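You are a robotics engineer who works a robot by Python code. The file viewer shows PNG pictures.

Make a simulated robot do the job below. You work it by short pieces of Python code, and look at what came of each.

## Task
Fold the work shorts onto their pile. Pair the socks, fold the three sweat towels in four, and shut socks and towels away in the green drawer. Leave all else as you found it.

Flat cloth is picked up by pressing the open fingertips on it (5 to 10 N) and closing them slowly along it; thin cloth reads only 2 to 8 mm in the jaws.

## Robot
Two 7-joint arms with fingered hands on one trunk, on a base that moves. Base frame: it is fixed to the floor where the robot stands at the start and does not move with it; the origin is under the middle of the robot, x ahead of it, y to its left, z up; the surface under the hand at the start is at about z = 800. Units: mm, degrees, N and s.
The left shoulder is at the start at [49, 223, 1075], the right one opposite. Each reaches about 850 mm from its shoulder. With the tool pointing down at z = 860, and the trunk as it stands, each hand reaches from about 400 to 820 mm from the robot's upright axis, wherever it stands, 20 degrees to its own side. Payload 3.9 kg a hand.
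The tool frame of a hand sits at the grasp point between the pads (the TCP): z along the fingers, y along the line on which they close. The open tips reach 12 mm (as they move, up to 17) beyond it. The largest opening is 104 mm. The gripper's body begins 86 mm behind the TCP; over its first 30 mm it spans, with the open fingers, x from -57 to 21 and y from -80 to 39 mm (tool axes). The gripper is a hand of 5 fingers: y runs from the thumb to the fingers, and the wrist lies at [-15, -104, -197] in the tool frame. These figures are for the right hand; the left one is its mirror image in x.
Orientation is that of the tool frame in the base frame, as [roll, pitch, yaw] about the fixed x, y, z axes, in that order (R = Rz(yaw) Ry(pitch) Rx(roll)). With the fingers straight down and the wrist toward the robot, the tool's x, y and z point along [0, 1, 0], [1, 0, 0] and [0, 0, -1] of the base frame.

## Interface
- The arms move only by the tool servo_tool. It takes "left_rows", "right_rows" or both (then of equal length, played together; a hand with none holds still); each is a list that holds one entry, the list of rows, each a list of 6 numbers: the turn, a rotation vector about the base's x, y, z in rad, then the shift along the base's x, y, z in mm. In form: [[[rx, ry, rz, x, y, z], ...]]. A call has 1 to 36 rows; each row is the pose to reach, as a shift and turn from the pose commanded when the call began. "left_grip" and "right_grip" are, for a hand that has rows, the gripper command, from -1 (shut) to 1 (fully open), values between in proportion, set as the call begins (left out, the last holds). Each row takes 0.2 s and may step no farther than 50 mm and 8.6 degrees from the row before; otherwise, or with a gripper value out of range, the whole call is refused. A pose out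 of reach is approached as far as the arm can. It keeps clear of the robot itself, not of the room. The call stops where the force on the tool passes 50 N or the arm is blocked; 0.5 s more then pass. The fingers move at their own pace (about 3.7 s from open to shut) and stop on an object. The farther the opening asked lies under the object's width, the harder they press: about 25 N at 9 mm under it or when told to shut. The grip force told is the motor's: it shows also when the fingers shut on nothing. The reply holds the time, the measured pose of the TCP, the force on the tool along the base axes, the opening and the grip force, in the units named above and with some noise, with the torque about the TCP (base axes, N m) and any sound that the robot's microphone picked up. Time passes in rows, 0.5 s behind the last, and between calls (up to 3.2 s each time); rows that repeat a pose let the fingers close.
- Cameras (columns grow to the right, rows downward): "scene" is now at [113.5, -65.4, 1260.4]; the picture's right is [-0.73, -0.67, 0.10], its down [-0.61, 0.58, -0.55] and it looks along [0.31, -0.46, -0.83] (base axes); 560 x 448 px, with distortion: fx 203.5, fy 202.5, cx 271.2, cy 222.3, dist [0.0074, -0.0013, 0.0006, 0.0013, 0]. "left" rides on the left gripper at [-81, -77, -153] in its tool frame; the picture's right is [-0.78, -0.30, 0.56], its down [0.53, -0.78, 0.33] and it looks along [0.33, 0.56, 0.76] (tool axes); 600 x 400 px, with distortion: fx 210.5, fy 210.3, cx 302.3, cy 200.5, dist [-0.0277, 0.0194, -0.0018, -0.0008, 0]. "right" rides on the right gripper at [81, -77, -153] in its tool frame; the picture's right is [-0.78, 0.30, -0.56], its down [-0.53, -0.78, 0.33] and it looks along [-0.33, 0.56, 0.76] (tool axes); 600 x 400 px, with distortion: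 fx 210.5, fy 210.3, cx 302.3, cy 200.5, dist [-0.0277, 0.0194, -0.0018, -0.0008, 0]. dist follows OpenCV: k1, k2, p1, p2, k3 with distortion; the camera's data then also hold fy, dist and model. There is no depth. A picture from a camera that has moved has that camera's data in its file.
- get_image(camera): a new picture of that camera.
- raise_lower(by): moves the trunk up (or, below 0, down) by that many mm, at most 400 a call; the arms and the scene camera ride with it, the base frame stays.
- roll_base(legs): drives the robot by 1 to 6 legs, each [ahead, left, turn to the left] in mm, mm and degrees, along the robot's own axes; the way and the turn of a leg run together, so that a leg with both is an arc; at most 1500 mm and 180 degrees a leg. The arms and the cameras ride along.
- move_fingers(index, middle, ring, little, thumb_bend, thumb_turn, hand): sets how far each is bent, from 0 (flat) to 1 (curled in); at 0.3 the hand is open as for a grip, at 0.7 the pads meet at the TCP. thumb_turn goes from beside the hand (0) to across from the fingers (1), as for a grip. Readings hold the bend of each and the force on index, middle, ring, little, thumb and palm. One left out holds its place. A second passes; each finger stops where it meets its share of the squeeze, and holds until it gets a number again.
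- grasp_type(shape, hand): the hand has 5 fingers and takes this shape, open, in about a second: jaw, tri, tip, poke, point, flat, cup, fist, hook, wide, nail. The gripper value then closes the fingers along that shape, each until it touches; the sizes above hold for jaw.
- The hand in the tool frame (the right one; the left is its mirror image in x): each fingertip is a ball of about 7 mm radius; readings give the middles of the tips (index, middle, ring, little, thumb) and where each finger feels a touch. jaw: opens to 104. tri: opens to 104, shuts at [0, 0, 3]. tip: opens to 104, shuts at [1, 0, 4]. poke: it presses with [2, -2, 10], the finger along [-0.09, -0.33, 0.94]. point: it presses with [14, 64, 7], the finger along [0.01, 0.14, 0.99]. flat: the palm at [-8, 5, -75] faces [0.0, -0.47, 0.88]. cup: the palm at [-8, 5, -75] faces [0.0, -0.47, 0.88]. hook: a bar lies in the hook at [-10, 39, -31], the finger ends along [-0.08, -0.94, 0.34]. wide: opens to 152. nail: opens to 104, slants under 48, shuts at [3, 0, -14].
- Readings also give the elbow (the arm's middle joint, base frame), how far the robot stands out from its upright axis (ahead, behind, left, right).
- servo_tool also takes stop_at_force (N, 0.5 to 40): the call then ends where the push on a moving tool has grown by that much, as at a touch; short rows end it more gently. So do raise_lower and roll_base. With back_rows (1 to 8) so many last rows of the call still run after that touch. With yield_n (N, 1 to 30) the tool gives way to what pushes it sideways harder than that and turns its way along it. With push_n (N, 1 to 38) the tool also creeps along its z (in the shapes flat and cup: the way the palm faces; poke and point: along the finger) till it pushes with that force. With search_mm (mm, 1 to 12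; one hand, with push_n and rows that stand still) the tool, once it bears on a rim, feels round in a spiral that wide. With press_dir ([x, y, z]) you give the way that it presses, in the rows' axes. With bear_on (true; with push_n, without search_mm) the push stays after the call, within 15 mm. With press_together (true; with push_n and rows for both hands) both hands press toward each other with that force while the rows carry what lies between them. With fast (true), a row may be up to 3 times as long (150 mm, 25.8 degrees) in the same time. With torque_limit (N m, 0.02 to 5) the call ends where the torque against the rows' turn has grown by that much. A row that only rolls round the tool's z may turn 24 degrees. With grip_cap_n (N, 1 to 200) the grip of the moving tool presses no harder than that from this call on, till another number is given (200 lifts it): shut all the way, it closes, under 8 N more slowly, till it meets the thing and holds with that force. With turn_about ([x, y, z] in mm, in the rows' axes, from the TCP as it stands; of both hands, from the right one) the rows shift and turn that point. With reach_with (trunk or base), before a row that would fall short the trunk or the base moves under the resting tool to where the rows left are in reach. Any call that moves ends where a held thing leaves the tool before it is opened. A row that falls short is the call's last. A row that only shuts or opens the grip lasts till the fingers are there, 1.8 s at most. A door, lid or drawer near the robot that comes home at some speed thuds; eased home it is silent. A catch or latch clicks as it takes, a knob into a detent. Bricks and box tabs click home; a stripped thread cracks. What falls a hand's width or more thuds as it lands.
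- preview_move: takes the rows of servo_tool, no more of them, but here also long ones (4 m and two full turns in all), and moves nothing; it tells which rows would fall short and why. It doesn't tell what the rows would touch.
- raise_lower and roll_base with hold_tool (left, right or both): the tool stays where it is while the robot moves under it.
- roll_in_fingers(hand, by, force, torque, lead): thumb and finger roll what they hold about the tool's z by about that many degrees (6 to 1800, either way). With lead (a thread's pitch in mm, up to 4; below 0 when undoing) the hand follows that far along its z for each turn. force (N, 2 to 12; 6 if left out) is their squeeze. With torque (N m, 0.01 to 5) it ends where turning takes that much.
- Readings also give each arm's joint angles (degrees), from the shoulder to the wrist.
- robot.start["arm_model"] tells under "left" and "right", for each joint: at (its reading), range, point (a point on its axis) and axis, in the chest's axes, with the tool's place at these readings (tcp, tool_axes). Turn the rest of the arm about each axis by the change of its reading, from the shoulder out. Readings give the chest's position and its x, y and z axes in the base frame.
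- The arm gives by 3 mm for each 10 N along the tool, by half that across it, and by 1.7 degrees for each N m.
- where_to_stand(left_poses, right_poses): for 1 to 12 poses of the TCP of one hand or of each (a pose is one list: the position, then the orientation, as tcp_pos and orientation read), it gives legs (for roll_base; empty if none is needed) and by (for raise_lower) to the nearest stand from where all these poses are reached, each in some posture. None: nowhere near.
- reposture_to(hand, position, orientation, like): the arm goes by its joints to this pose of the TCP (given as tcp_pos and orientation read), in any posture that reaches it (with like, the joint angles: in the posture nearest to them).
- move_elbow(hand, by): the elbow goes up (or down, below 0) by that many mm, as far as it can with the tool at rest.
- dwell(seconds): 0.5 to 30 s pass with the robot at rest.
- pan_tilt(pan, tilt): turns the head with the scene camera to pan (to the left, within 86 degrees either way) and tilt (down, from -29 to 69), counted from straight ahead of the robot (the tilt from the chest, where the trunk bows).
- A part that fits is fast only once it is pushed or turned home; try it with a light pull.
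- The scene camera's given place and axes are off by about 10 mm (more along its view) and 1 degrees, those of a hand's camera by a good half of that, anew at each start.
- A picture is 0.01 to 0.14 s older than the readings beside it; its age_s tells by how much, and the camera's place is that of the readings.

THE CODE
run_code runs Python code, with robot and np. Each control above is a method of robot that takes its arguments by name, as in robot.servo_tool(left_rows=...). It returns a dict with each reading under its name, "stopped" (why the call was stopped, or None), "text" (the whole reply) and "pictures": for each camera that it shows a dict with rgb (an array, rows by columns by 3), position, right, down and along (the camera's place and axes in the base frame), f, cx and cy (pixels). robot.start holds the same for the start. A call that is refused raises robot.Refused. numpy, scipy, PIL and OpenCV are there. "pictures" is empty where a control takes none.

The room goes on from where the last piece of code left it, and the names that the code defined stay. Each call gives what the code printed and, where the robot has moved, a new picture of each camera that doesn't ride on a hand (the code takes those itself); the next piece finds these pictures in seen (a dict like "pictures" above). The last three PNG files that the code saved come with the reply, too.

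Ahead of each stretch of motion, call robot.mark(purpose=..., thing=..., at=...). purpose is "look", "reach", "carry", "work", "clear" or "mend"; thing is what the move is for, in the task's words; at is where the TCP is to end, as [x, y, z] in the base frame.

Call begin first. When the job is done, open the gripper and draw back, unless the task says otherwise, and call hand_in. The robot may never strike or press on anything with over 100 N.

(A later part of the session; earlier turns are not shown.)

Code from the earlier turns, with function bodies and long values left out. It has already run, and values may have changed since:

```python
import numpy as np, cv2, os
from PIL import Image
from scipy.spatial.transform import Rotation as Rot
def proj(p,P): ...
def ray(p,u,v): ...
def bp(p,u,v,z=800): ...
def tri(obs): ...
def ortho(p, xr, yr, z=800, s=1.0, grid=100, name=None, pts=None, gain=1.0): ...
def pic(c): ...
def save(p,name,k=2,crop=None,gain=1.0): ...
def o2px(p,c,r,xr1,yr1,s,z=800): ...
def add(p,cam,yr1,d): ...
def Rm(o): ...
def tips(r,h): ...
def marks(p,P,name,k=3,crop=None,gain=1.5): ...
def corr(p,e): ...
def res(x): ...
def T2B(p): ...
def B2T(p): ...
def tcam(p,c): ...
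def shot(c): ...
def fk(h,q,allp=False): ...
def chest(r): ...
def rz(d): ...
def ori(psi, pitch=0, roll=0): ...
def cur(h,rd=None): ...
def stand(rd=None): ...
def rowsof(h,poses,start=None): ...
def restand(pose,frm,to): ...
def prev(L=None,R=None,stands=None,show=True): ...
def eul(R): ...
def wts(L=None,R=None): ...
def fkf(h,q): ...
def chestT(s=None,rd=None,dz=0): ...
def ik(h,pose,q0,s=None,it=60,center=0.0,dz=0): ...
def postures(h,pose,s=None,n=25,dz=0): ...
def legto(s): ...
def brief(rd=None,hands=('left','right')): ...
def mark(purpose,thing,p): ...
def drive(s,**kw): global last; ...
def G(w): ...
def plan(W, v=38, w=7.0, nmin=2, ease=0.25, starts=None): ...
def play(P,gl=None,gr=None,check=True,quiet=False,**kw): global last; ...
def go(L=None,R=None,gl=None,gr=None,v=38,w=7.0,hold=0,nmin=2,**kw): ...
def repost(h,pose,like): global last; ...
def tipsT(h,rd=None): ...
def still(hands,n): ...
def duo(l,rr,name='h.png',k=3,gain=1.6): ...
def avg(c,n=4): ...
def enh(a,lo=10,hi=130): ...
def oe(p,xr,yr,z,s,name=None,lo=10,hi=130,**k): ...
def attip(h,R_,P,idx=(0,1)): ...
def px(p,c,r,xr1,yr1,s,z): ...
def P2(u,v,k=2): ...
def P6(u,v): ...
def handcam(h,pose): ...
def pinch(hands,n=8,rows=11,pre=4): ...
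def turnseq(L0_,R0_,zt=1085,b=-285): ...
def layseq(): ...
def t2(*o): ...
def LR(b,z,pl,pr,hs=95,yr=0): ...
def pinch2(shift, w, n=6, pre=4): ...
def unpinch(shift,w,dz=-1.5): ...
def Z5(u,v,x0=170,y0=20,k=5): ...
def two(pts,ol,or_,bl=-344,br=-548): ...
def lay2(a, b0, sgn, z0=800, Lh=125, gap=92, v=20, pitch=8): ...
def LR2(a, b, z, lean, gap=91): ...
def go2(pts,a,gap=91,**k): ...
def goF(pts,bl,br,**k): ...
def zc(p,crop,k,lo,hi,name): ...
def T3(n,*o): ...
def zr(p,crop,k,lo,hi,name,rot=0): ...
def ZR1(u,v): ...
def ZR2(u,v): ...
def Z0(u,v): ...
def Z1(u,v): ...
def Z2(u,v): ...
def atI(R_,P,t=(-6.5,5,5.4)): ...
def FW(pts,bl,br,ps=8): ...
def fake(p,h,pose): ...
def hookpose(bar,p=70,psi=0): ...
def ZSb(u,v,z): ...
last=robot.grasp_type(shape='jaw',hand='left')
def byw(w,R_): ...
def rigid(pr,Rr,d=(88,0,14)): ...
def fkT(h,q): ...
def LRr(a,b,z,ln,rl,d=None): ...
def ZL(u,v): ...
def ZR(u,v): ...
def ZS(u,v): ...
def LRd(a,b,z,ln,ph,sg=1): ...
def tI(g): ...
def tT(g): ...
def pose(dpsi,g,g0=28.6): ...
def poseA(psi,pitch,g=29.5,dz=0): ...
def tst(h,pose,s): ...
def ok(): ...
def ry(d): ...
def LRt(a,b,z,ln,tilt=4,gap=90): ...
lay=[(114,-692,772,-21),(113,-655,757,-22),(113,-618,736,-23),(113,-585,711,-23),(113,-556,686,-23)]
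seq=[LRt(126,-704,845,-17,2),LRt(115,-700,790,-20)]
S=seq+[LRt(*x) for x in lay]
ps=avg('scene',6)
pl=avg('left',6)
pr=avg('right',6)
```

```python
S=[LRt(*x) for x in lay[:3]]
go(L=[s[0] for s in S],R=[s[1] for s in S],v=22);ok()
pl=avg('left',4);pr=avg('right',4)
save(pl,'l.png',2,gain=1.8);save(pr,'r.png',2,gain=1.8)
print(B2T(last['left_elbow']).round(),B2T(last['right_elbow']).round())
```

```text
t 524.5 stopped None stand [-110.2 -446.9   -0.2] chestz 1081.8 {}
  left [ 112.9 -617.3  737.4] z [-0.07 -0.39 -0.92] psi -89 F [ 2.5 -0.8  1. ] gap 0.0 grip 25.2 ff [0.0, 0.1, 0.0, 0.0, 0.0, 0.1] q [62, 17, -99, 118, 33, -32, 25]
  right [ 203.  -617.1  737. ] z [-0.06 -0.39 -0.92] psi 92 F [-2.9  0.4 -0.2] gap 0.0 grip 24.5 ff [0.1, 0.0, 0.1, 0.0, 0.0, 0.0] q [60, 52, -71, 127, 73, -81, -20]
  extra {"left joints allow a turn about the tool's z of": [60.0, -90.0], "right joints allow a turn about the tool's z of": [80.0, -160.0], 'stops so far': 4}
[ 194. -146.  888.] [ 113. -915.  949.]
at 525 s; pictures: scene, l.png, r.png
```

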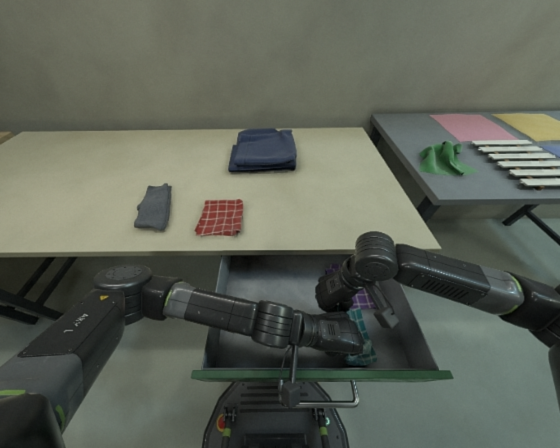

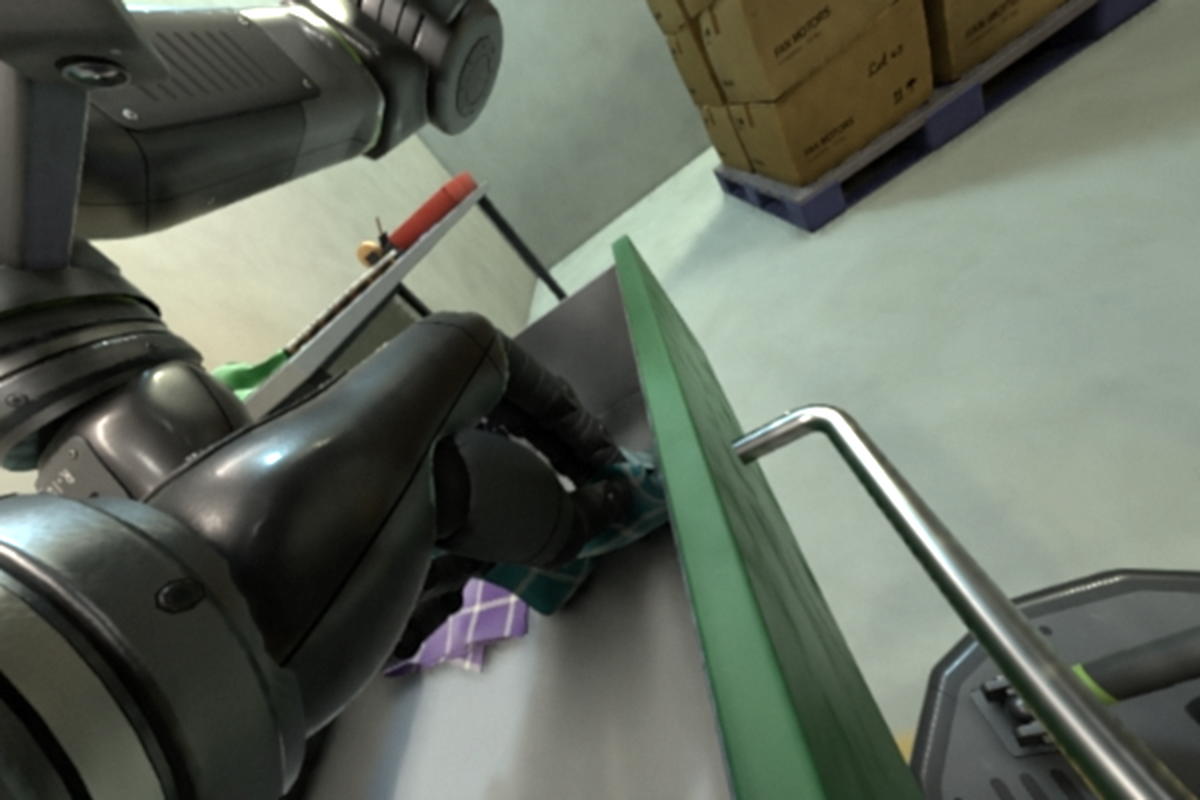

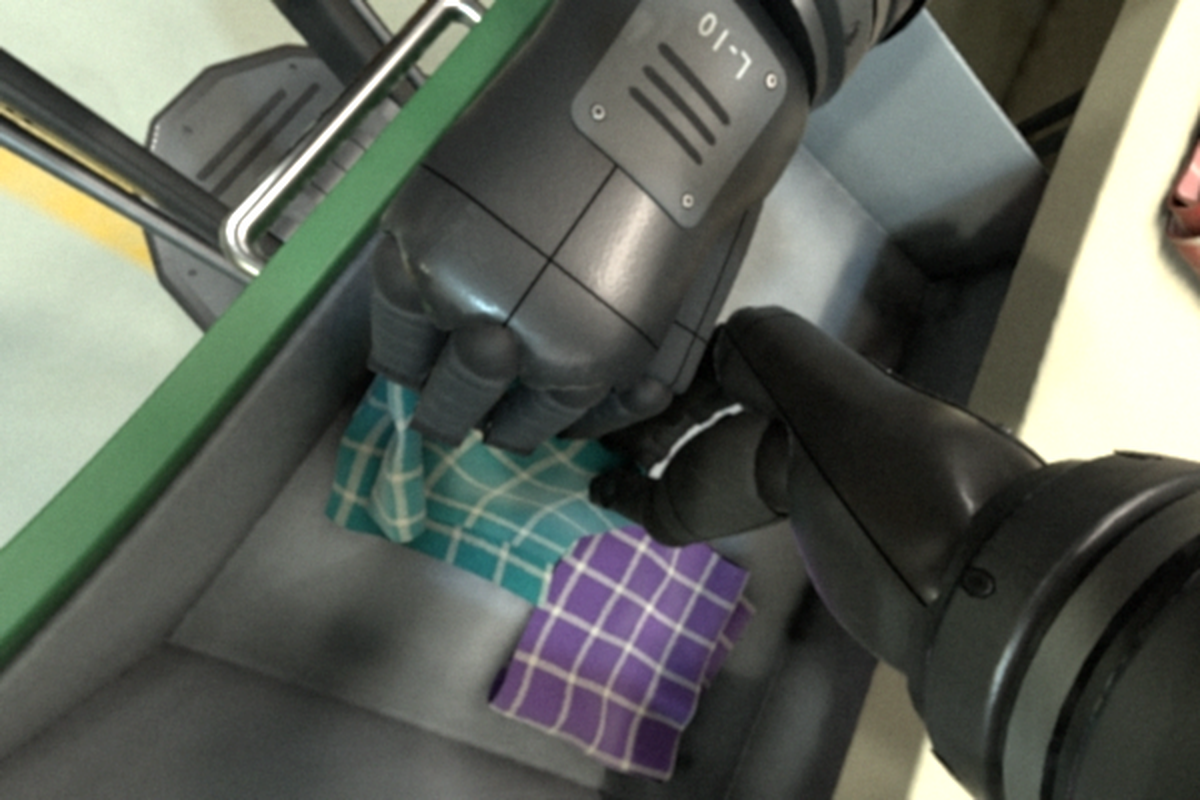

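```python
S=[LRt(113,-582,716,-23),LRt(113,-552,698,-23)]
go(L=[s[0] for s in S],R=[s[1] for s in S],v=22);ok()
ps=avg('scene',6);pl=avg('left',6);pr=avg('right',6)
save(pl,'l.png',2,gain=1.8);save(pr,'r.png',2,gain=1.8)
a=ortho(ps,(60,300),(-740,-480),z=660,s=3,grid=50,gain=2)
b=ortho(pr,(60,300),(-740,-480),z=660,s=3,grid=50,gain=2)
Image.fromarray(np.hstack([a,b])).save('o.png')
print(B2T(last['left_elbow']).round(),B2T(last['right_elbow']).round())
```

```text
t 525.8 stopped None stand [-110.2 -446.9   -0.2] chestz 1081.8 {}
  left [ 113.5 -551.5  697.8] z [-0.06 -0.4  -0.92] psi -88 F [ 3.  -0.8  0.9] gap 0.0 grip 25.5 ff [0.0, 0.0, 0.0, 0.0, 0.0, 0.0] q [59, 29, -103, 120, 30, -23, 21]
  right [ 203.4 -551.3  698.4] z [-0.06 -0.4  -0.92] psi 92 F [-3.3  0.5 -0.4] gap 0.0 grip 25.4 ff [0.0, 0.0, 0.0, 0.0, 0.0, 0.0] q [57, 39, -76, 120, 64, -82, -13]
  extra {"left joints allow a turn about the tool's z of": [70.0, -90.0], "right joints allow a turn about the tool's z of": [80.0, -160.0], 'stops so far': 4}
[165. -81. 889.] [ 145. -859.  908.]
at 526 s; pictures: scene, l.png, r.png, o.png
```

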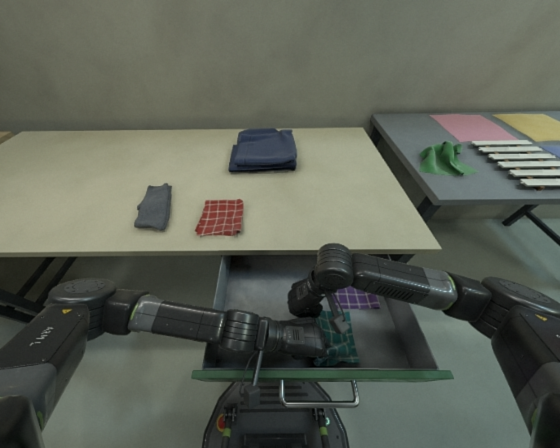

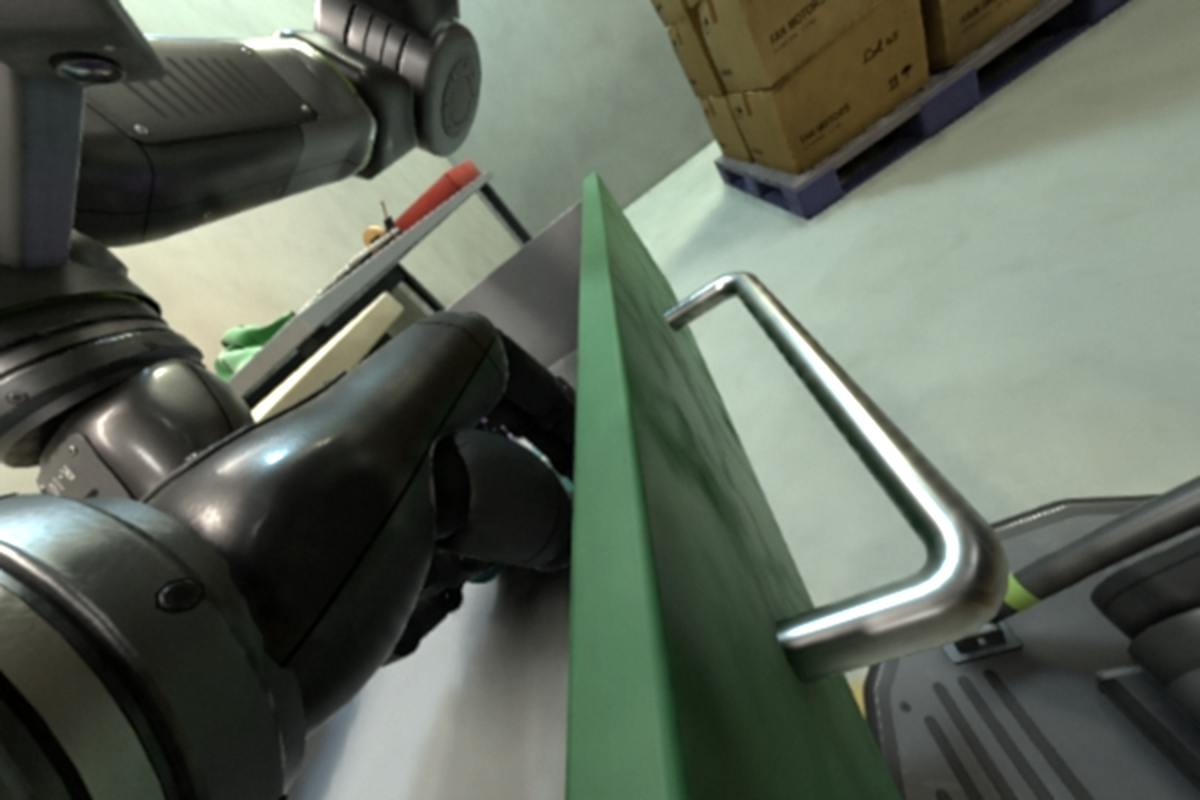

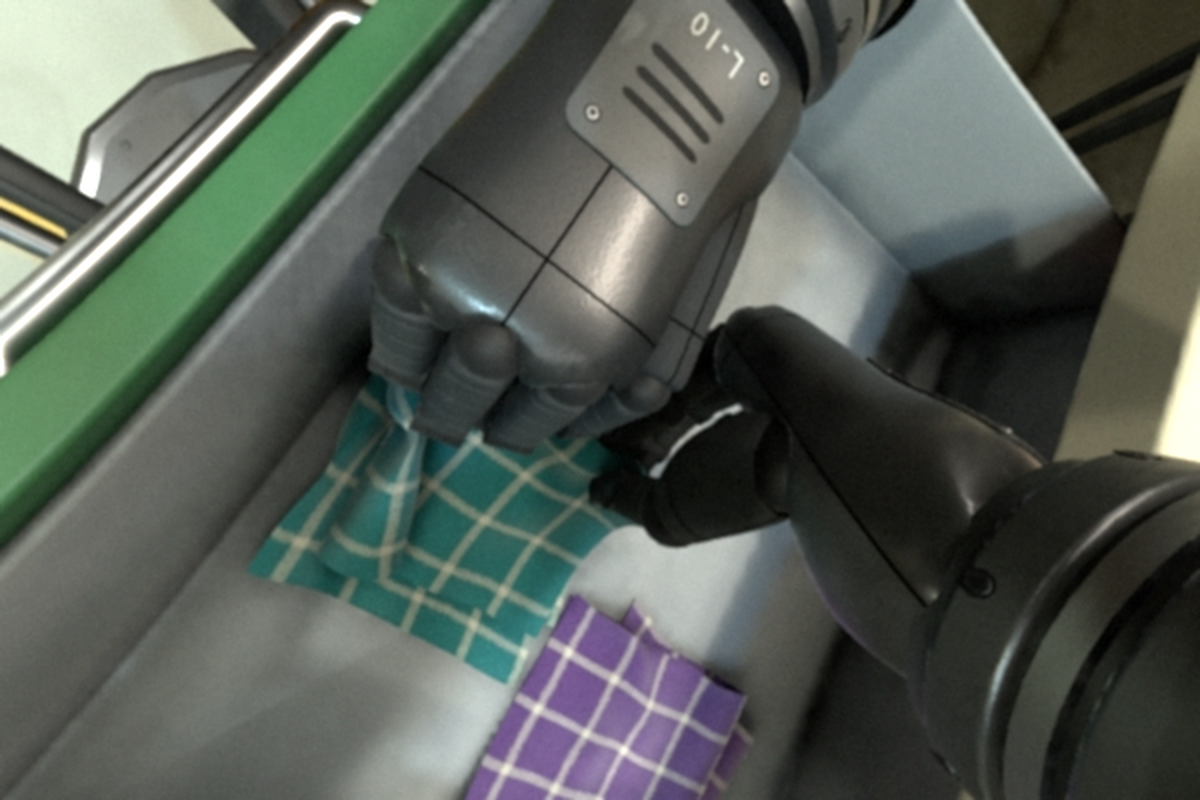

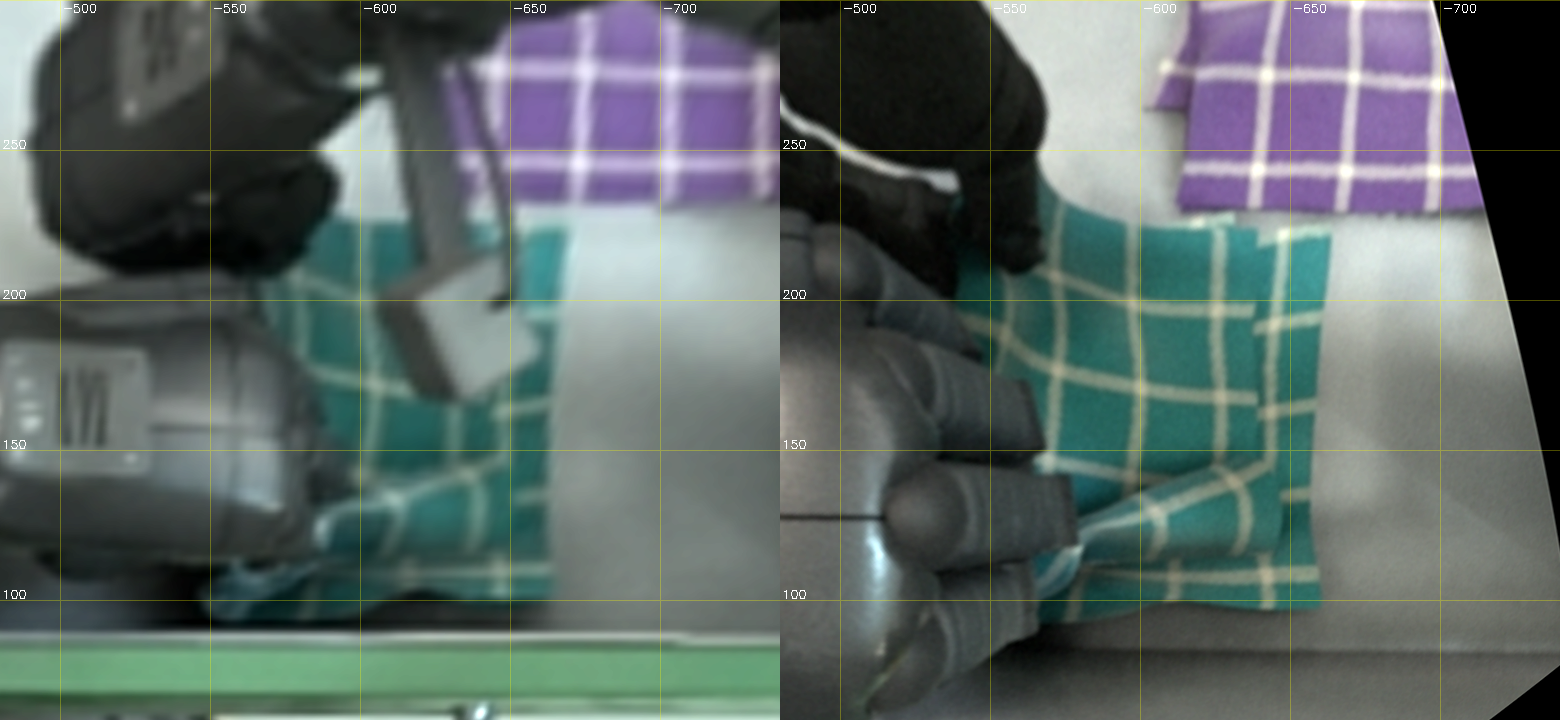

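```python
S=[LRt(113,-546,686,-22)]
go(L=[s[0] for s in S],R=[s[1] for s in S],v=10);ok()
mark('clear','teal sweat towel',[118,-512,730])
unpinch({'left':-18,'right':18},40,dz=0)
ps=avg('scene',4);pr=avg('right',4)
save(pr,'r.png',2,gain=1.8)
a=ortho(ps,(60,300),(-740,-480),z=660,s=3,grid=50,gain=2)
b=ortho(pr,(60,300),(-740,-480),z=660,s=3,grid=50,gain=2)
Image.fromarray(np.hstack([a,b])).save('o.png')
```

```text
t 526.7 stopped None stand [-110.2 -446.9   -0.2] chestz 1081.8 {}
  left [ 113.1 -545.9  685.9] z [-0.06 -0.37 -0.93] psi -88 F [ 3.2 -0.9  1.2] gap 0.0 grip 24.9 ff [0.1, 0.0, 0.1, 0.0, 0.0, 0.0] q [60, 29, -104, 120, 31, -23, 20]
  right [ 203.3 -546.8  686. ] z [-0.07 -0.37 -0.93] psi 92 F [-3.3  0.8 -0.3] gap 0.0 grip 25.4 ff [0.0, 0.0, 0.1, 0.0, 0.1, 0.0] q [56, 39, -76, 119, 63, -79, -14]
  extra {"left joints allow a turn about the tool's z of": [70.0, -90.0], "right joints allow a turn about the tool's z of": [80.0, -160.0], 'stops so far': 4}
t 529.3 stopped None stand [-110.2 -446.9   -0.2] chestz 1081.8 {}
  left [ 112.3 -529.8  685.7] z [-0.06 -0.37 -0.93] psi -88 F [ 0.4 -0.3 -0.1] gap 39.8 grip 0.0 ff [0.0, 0.0, 0.1, 0.0, 0.0, 0.0] q [60, 32, -105, 121, 31, -22, 19]
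  right [ 203.3 -528.4  686.8] z [-0.06 -0.37 -0.93] psi 92 F [-0.9 -0.5  0.3] gap 40.8 grip 0.1 ff [0.0, 0.1, 0.1, 0.1, 0.0, 0.0] q [56, 36, -77, 118, 62, -80, -13]
  extra {"left joints allow a turn about the tool's z of": [70.0, -100.0], "right joints allow a turn about the tool's z of": [80.0, -160.0], 'stops so far': 4}
at 529 s; pictures: scene, r.png, o.png
```

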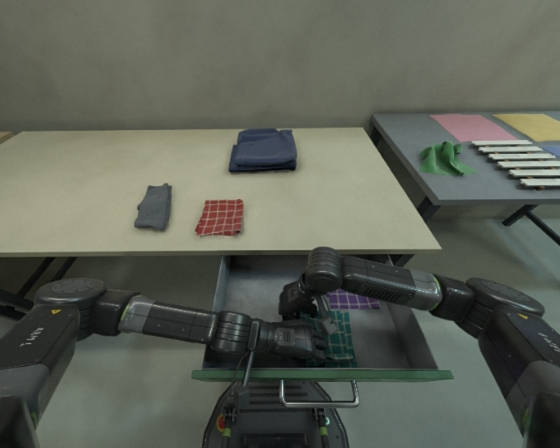

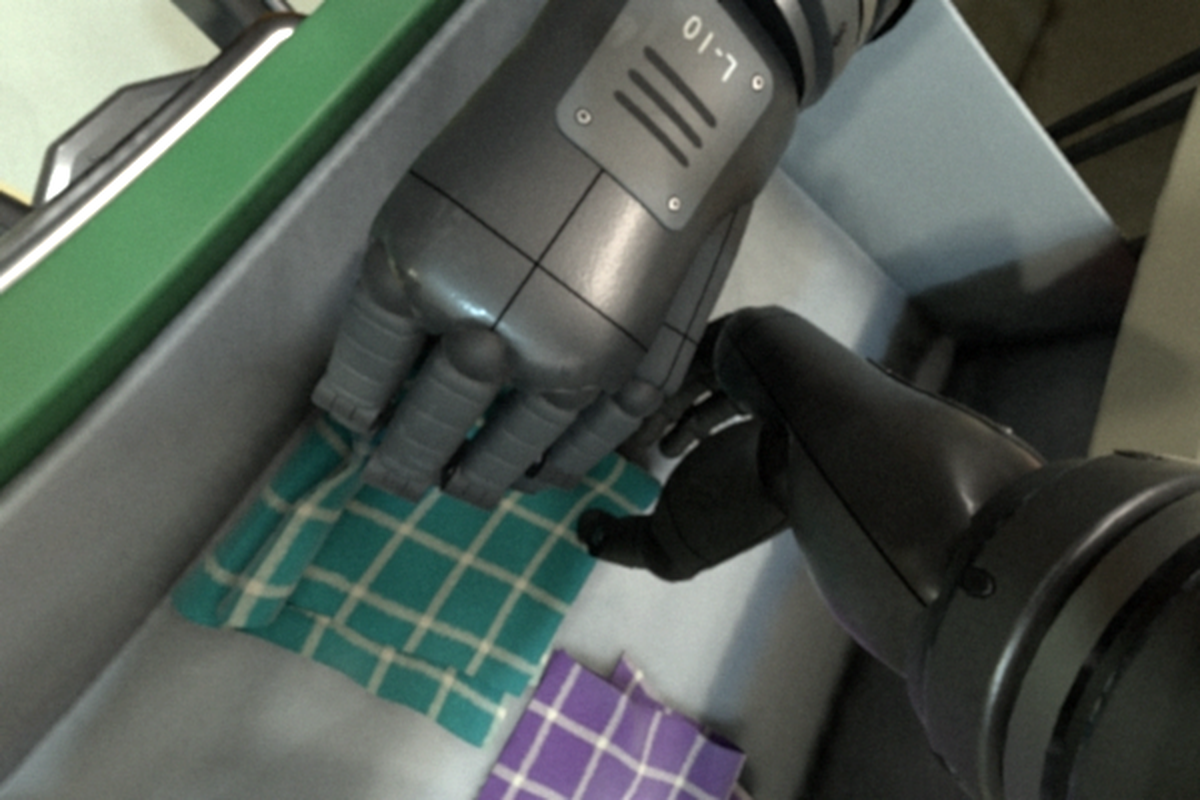

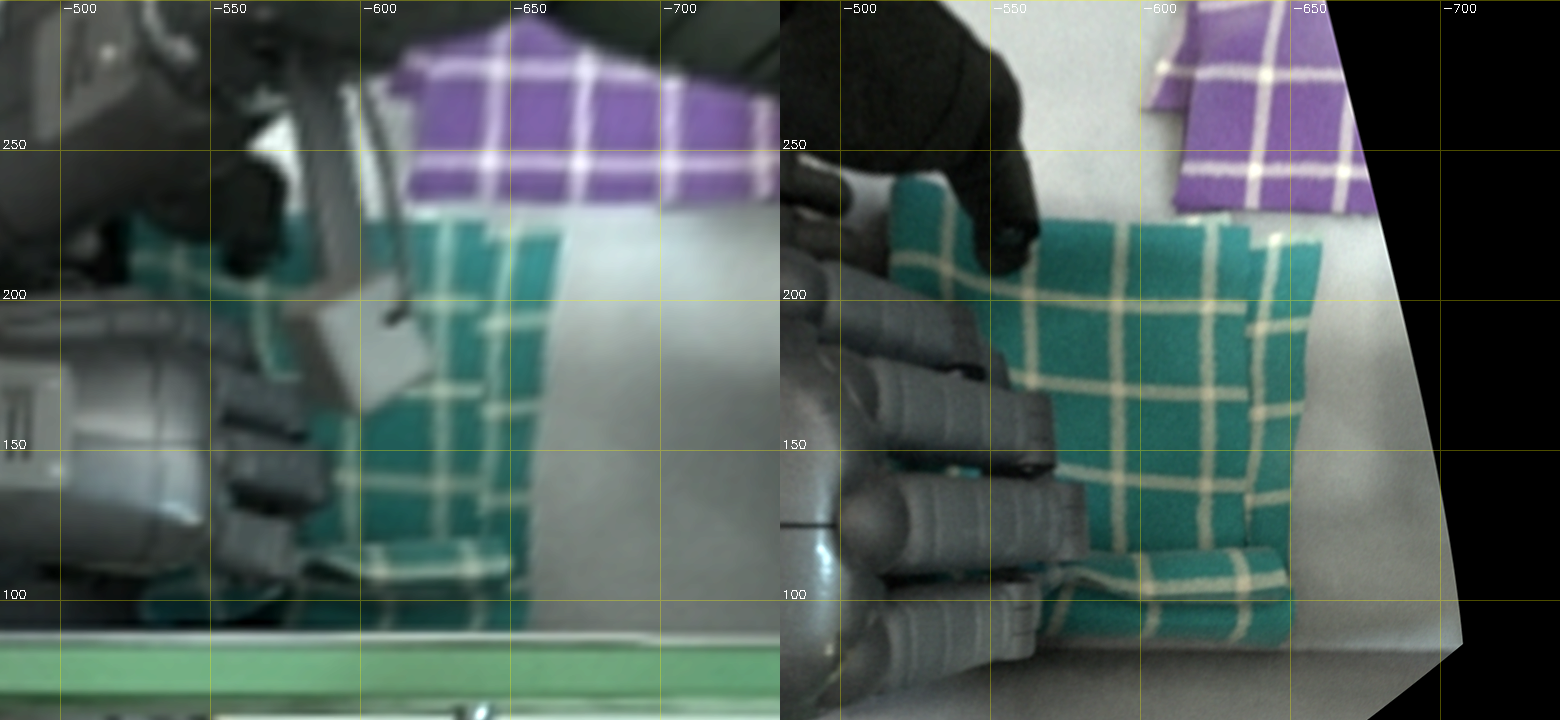

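```python
pL,RL=cur('left');pR,RR=cur('right')
go(L=[(pL+[1,4,16],RL),(pL+[8,32,62],ry(4)@ori(-90,14))],R=[(pR+[2,4,16],RR),(pR+[14,14,66],ry(4)@ori(90,-14))],v=22);ok()
ps=avg('scene',4);pr=avg('right',4);pl=avg('left',4)
save(pr,'r.png',2,gain=1.8)
a=ortho(ps,(60,300),(-740,-480),z=660,s=3,grid=50,gain=2)
b=ortho(pr,(60,300),(-740,-480),z=660,s=3,grid=50,gain=2)
Image.fromarray(np.hstack([a,b])).save('o.png')
```

```text
t 530.8 stopped None stand [-110.2 -446.9   -0.2] chestz 1082.8 {}
  left [ 120.4 -497.3  747.5] z [-0.07 -0.24 -0.97] psi -89 F [ 0.3 -0.   0. ] gap 39.8 grip 0.1 ff [0.0, 0.0, 0.0, 0.0, 0.0, 0.0] q [76, 34, -107, 132, 44, -32, 22]
  right [ 217.6 -515.1  752.4] z [-0.07 -0.24 -0.97] psi 91 F [-0.8 -0.4  0.6] gap 40.8 grip 0.0 ff [0.0, 0.1, 0.0, 0.0, 0.0, 0.0] q [60, 38, -69, 122, 72, -80, -14]
  extra {"left joints allow a turn about the tool's z of": [20.0, -90.0], "right joints allow a turn about the tool's z of": [80.0, -170.0], 'stops so far': 4}
at 531 s; pictures: scene, r.png, o.png
```

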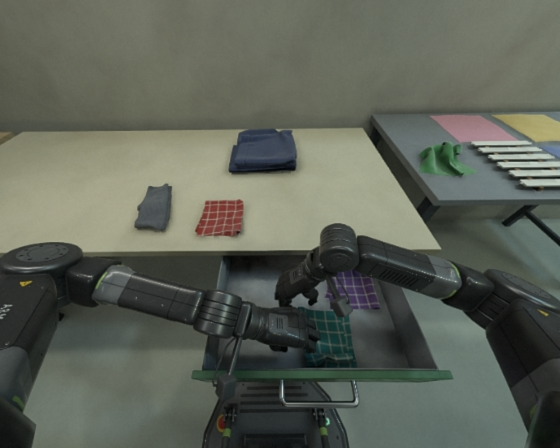

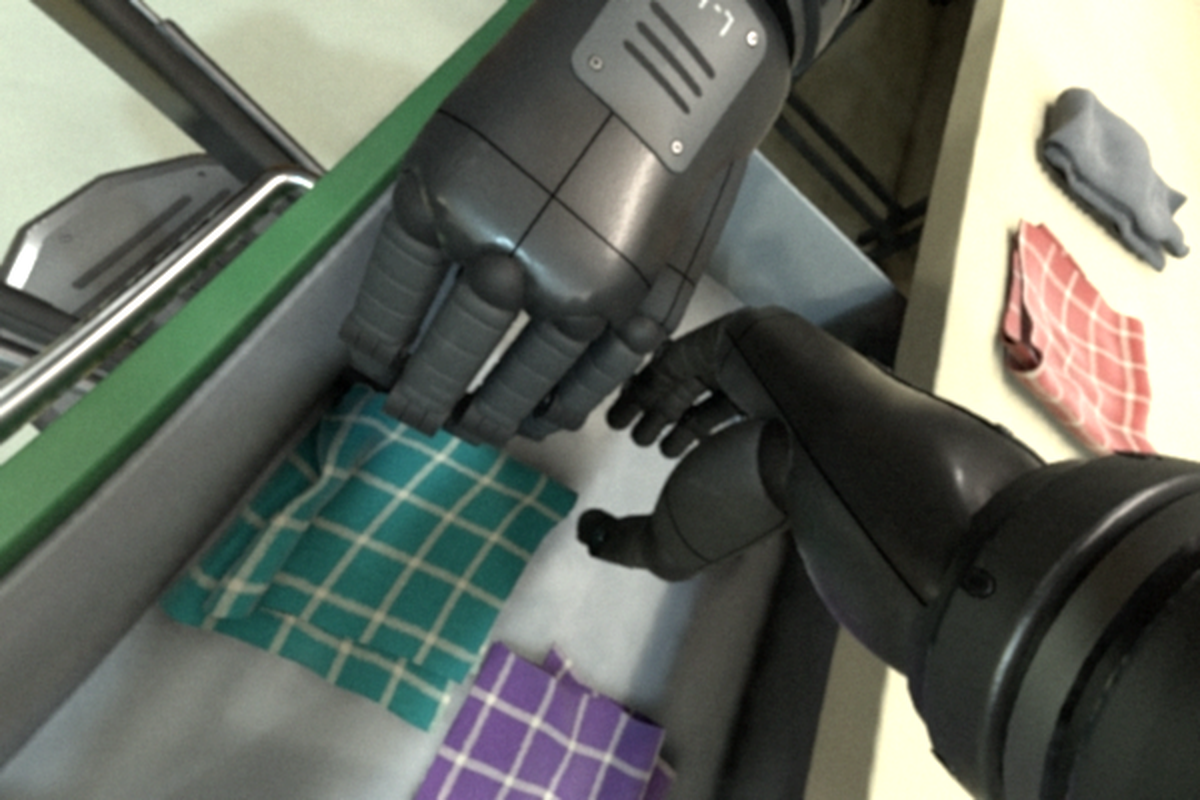

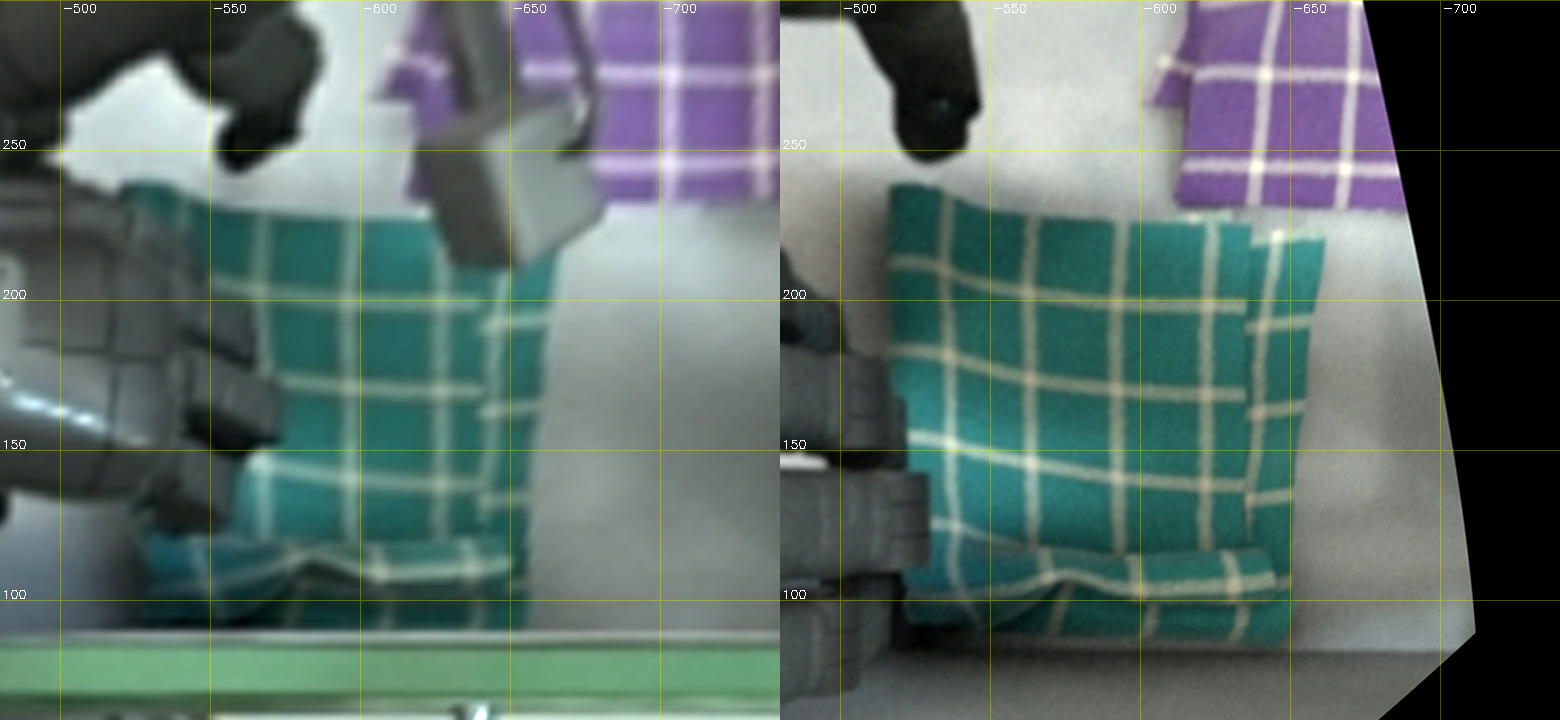

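```python
Rs=ori(-90,0.3,2)
p1=np.array([150,-584,674.])
mark('reach','teal sweat towel',p1)
go(L=[([128,-505,748],ori(-90,9,-2)),([146,-570,712],ori(-90,2,2)),(p1,Rs)],R=[([240,-545,830],ori(90,-6)),([290,-560,890],ori(90)),([335,-540,900],ori(90))],gl=G(56),v=34);ok()
play({'left':[(p1+[0,0,-2],Rs)]*5},push_n=5,check=False);ok()
p1,_=cur('left');d=np.array([0,-65,0.])
mark('carry','teal sweat towel',p1+d)
play({'left':[(p1+d*t,Rs) for t in (.07,.2,.38,.58,.77,.92,1)]},push_n=5,check=False);ok()
ps=avg('scene',4);pr=avg('right',4);pl=avg('left',4)
a=ortho(pl,(60,300),(-780,-520),z=660,s=3,grid=50,gain=2)
b=ortho(pr,(60,300),(-780,-520),z=660,s=3,grid=50,gain=2)
Image.fromarray(np.hstack([a,b])).save('o.png')
```

```text
t 533.2 stopped None stand [-110.2 -446.9   -0.2] chestz 1082.7 {}
  left [ 150.  -584.4  674.1] z [ 0.04 -0.01 -1.  ] psi -90 F [ 0.7 -0.1  0. ] gap 54.5 grip 0.1 ff [0.0, 0.0, 0.0, 0.0, 0.1, 0.1] q [73, 9, -108, 110, 41, -46, 26]
  right [ 334.9 -540.2  899.7] z [-0.   -0.01 -1.  ] psi 90 F [-0.2  0.2  0.5] gap 40.8 grip 0.1 ff [0.1, 0.0, 0.0, 0.0, 0.1, 0.0] q [74, 40, -54, 106, 96, -82, -30]
  extra {"left joints allow a turn about the tool's z of": [20.0, -90.0], "right joints allow a turn about the tool's z of": [210.0, -150.0], 'stops so far': 4}
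t 534.7 stopped None stand [-110.2 -446.9   -0.2] chestz 1082.7 {}
  left [ 150.5 -584.1  670.2] z [ 0.04 -0.01 -1.  ] psi -90 F [1.3 0.8 4.7] gap 55.2 grip 0.0 ff [0.0, 0.0, 0.1, 0.1, 0.0, 0.0] q [72, 9, -108, 110, 41, -45, 26]
  extra {'left_mean force': [0.91, 0.53, 4.78], 'right_mean force': [-0.23, 0.07, 0.37], "left joints allow a turn about the tool's z of": [20.0, -100.0], 'stops so far': 4}
t 536.5 stopped None stand [-110.2 -446.9   -0.2] chestz 1082.7 {}
  left [ 149.7 -649.3  670.1] z [ 0.03 -0.01 -1.  ] psi -90 F [0.8 1.3 5. ] gap 55.9 grip 0.0 ff [0.0, 0.0, 0.0, 0.0, 0.0, 0.0] q [71, -2, -106, 98, 45, -46, 24]
  extra {"left joints allow a turn about the tool's z of": [80.0, -80.0], 'stops so far': 4}
at 537 s; pictures: scene, o.png
```

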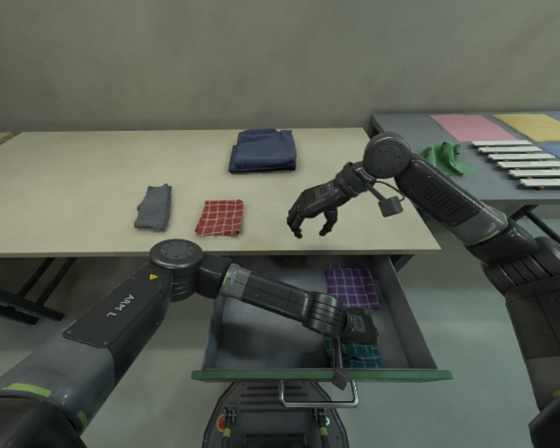

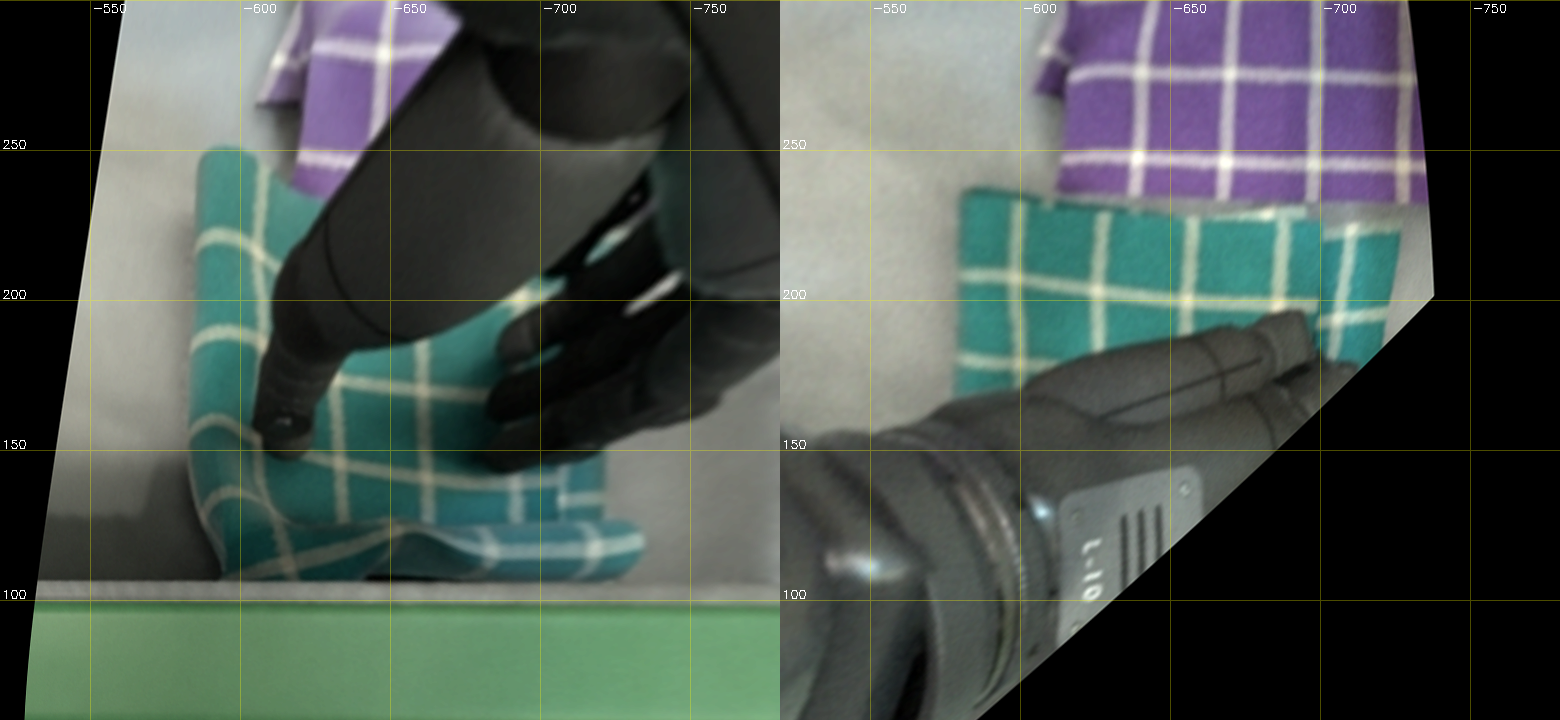

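```python
p,R_=cur('left');ti=np.array(last['left_fingertips'][0])
Rb=ori(-90,-12,-3)
def at(P,R): return (np.array(P,float)-R@ti,R)
W=[at([143,-684,683],ori(-90,-6,0)),at([128,-684,683],Rb),at([103,-684,681],Rb)]
print([w[0].round() for w in W])
mark('work','teal sweat towel',W[-1][0])
go(L=W,v=14,w=6);ok()
p,R_=cur('left')
mark('clear','teal sweat towel',[150,-600,790])
go(L=[(p+[1,0,22],R_),([150,-590,790],ori(-90,0,0))],v=30);ok()
ps=avg('scene',4);pr=avg('right',4);pl=avg('left',4)
a=ortho(pl,(60,300),(-780,-520),z=660,s=3,grid=50,gain=2)
b=ortho(ps,(60,300),(-780,-520),z=660,s=3,grid=50,gain=2)
Image.fromarray(np.hstack([a,b])).save('o.png');save(pl,'l.png',2,gain=1.6)
```

```text
[array([ 148., -649.,  691.]), array([ 134., -650.,  694.]), array([ 109., -650.,  692.])]
t 537.9 stopped None stand [-110.2 -446.9   -0.2] chestz 1082.0 {}
  left [ 109.1 -649.2  690.2] z [-0.05  0.21 -0.98] psi -90 F [ 0.5  0.3 -0.2] gap 56.4 grip 0.1 ff [0.1, 0.0, 0.1, 0.1, 0.0, 0.0] q [63, -9, -96, 97, 52, -69, 18]
  extra {"left joints allow a turn about the tool's z of": [60.0, -50.0], 'stops so far': 4}
t 539.6 stopped None stand [-110.2 -446.9   -0.2] chestz 1082.7 {}
  left [ 150.4 -590.3  789.9] z [ 0.    0.01 -1.  ] psi -90 F [ 0.3  0.1 -0.2] gap 56.4 grip 0.2 ff [0.0, 0.0, 0.0, 0.0, 0.0, 0.0] q [67, 8, -83, 118, 54, -70, 16]
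  extra {"left joints allow a turn about the tool's z of": [130.0, -70.0], 'stops so far': 4}
at 540 s; pictures: scene, o.png, l.png
```

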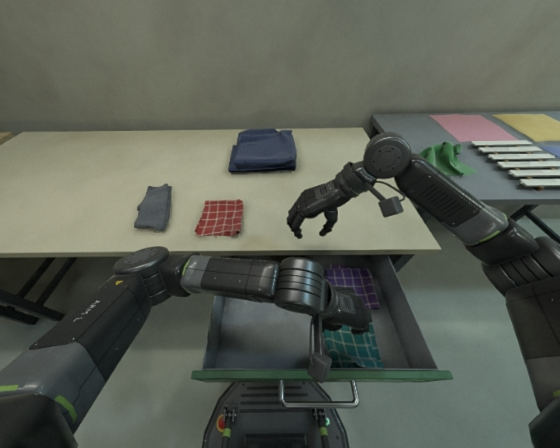

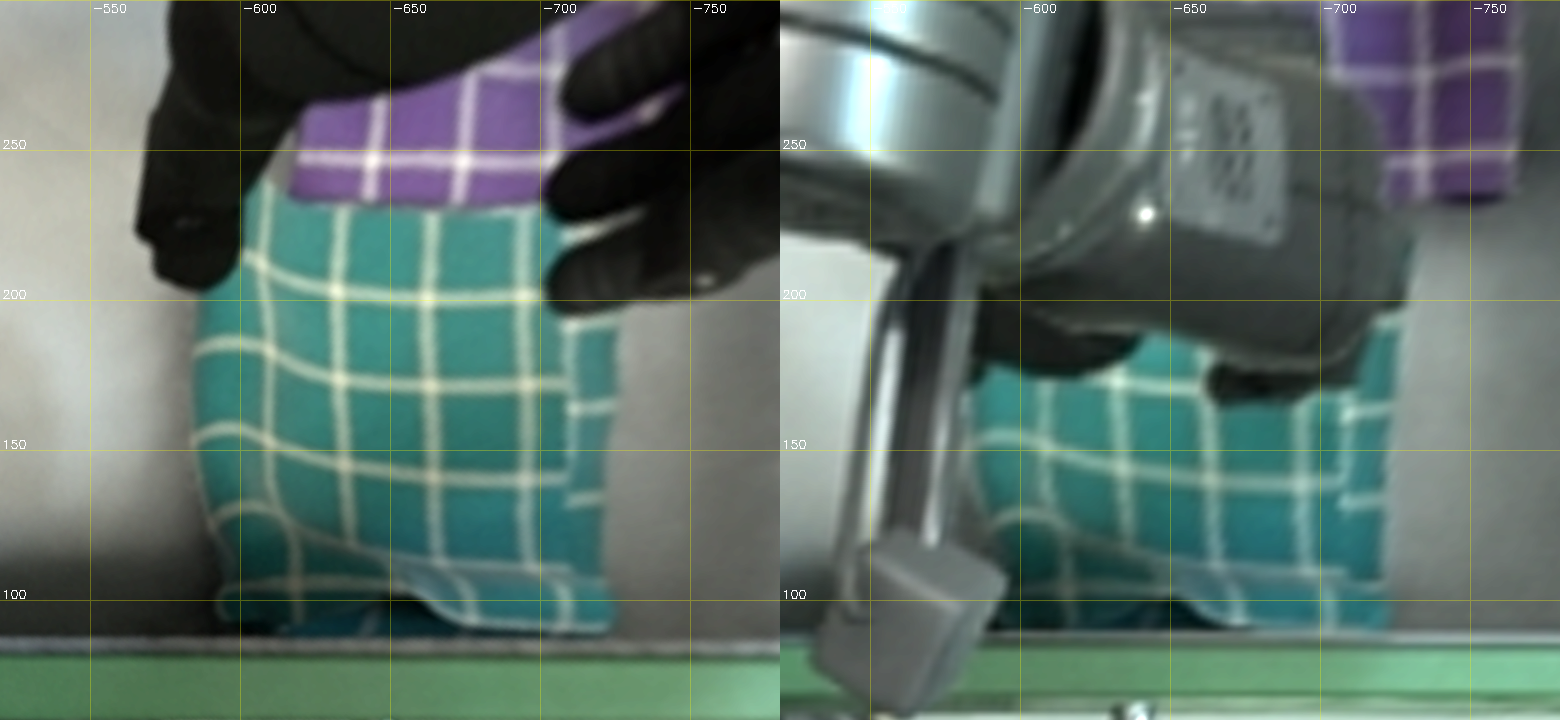

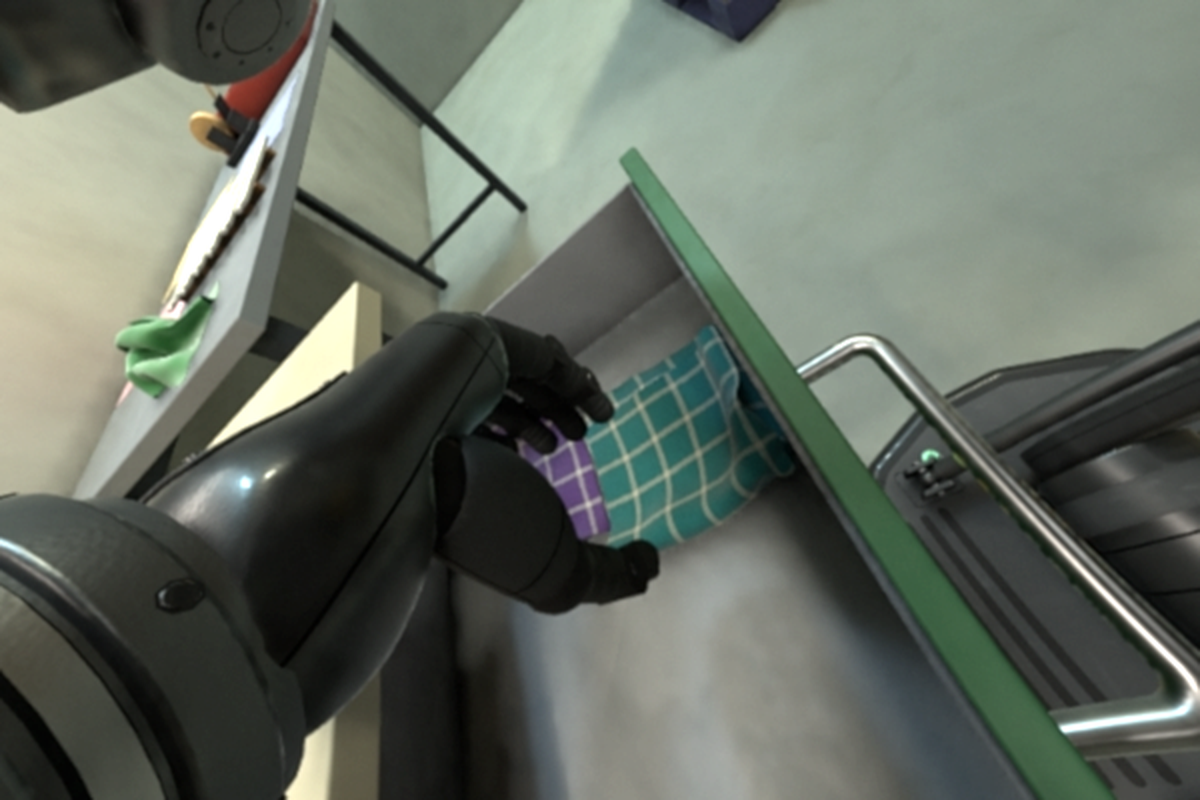

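```python
def RLt(a,b,z,ln,tilt=0,gap=90):
    return ([a+gap,b,z],ry(tilt)@ori(-90,-ln)),([a,b,z],ry(tilt)@ori(90,ln))
l,r=RLt(436,-330,850,0)
S=[RLt(436,-330,813,0),RLt(430,-290,915,7),RLt(380,-290,950,8),RLt(160,-365,905,14),RLt(122,-375,790,20,4),RLt(120,-460,736,23,4),RLt(120,-525,686,23,4)]
Lw=[([185,-430,880],ori(-90)),([330,-300,900],ori(-90)),([490,-285,885],ori(-90)),l]
Rw=[([340,-540,900],ori(90)),([360,-530,900],ori(90)),([405,-450,885],ori(90)),r]
prev(L=Lw+[s[0] for s in S],R=Rw+[s[1] for s in S])
mark('reach','red sweat towel',r[0])
go(L=Lw,R=Rw,gl=G(42),gr=G(42),v=42);ok()
ps=avg('scene',6);pl=avg('left',6);pr=avg('right',6)
save(pl,'l.png',2,gain=1.3);save(pr,'r.png',2,gain=1.3)
T=np.vstack([tipsT('left'),tipsT('right')])
a=ortho(pl,(380,600),(-400,-180),z=803,s=4,grid=50,gain=1.4,pts=T)
b=ortho(pr,(380,600),(-400,-180),z=803,s=4,grid=50,gain=1.4,pts=T)
Image.fromarray(np.hstack([a,b])).save('o.png')
```

```text
every row is in reach
left fingertips at the last pose, as now bent (base frame): [[87.0, -585.0, 669.0], [104.0, -588.0, 668.0], [120.0, -594.0, 669.0], [134.0, -603.0, 680.0], [108.0, -523.0, 697.0]]
right fingertips at the last pose, as now bent (base frame): [[13.0, -511.0, 694.0], [29.0, -515.0, 693.0], [45.0, -519.0, 696.0], [61.0, -526.0, 706.0], [7.0, -562.0, 673.0]]
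t 544.6 stopped None stand [-110.2 -446.9   -0.2] chestz 1082.7 {}
  left [ 525.7 -329.4  850.2] z [-0.01 -0.   -1.  ] psi -90 F [ 0.4  0.2 -0.1] gap 42.7 grip 0.0 ff [0.0, 0.1, 0.0, 0.0, 0.0, 0.1] q [86, 17, -62, 42, 99, -84, -70]
  right [ 436.  -329.9  850.6] z [ 0.01  0.   -1.  ] psi 90 F [-0.6 -0.3  0.6] gap 42.5 grip 0.0 ff [0.0, 0.0, 0.1, 0.0, 0.0, 0.0] q [81, 2, -64, 62, 84, -73, -38]
  extra {"left joints allow a turn about the tool's z of": [10.0, -100.0], "right joints allow a turn about the tool's z of": [140.0, -30.0], 'stops so far': 4}
at 545 s; pictures: scene, l.png, r.png, o.png
```

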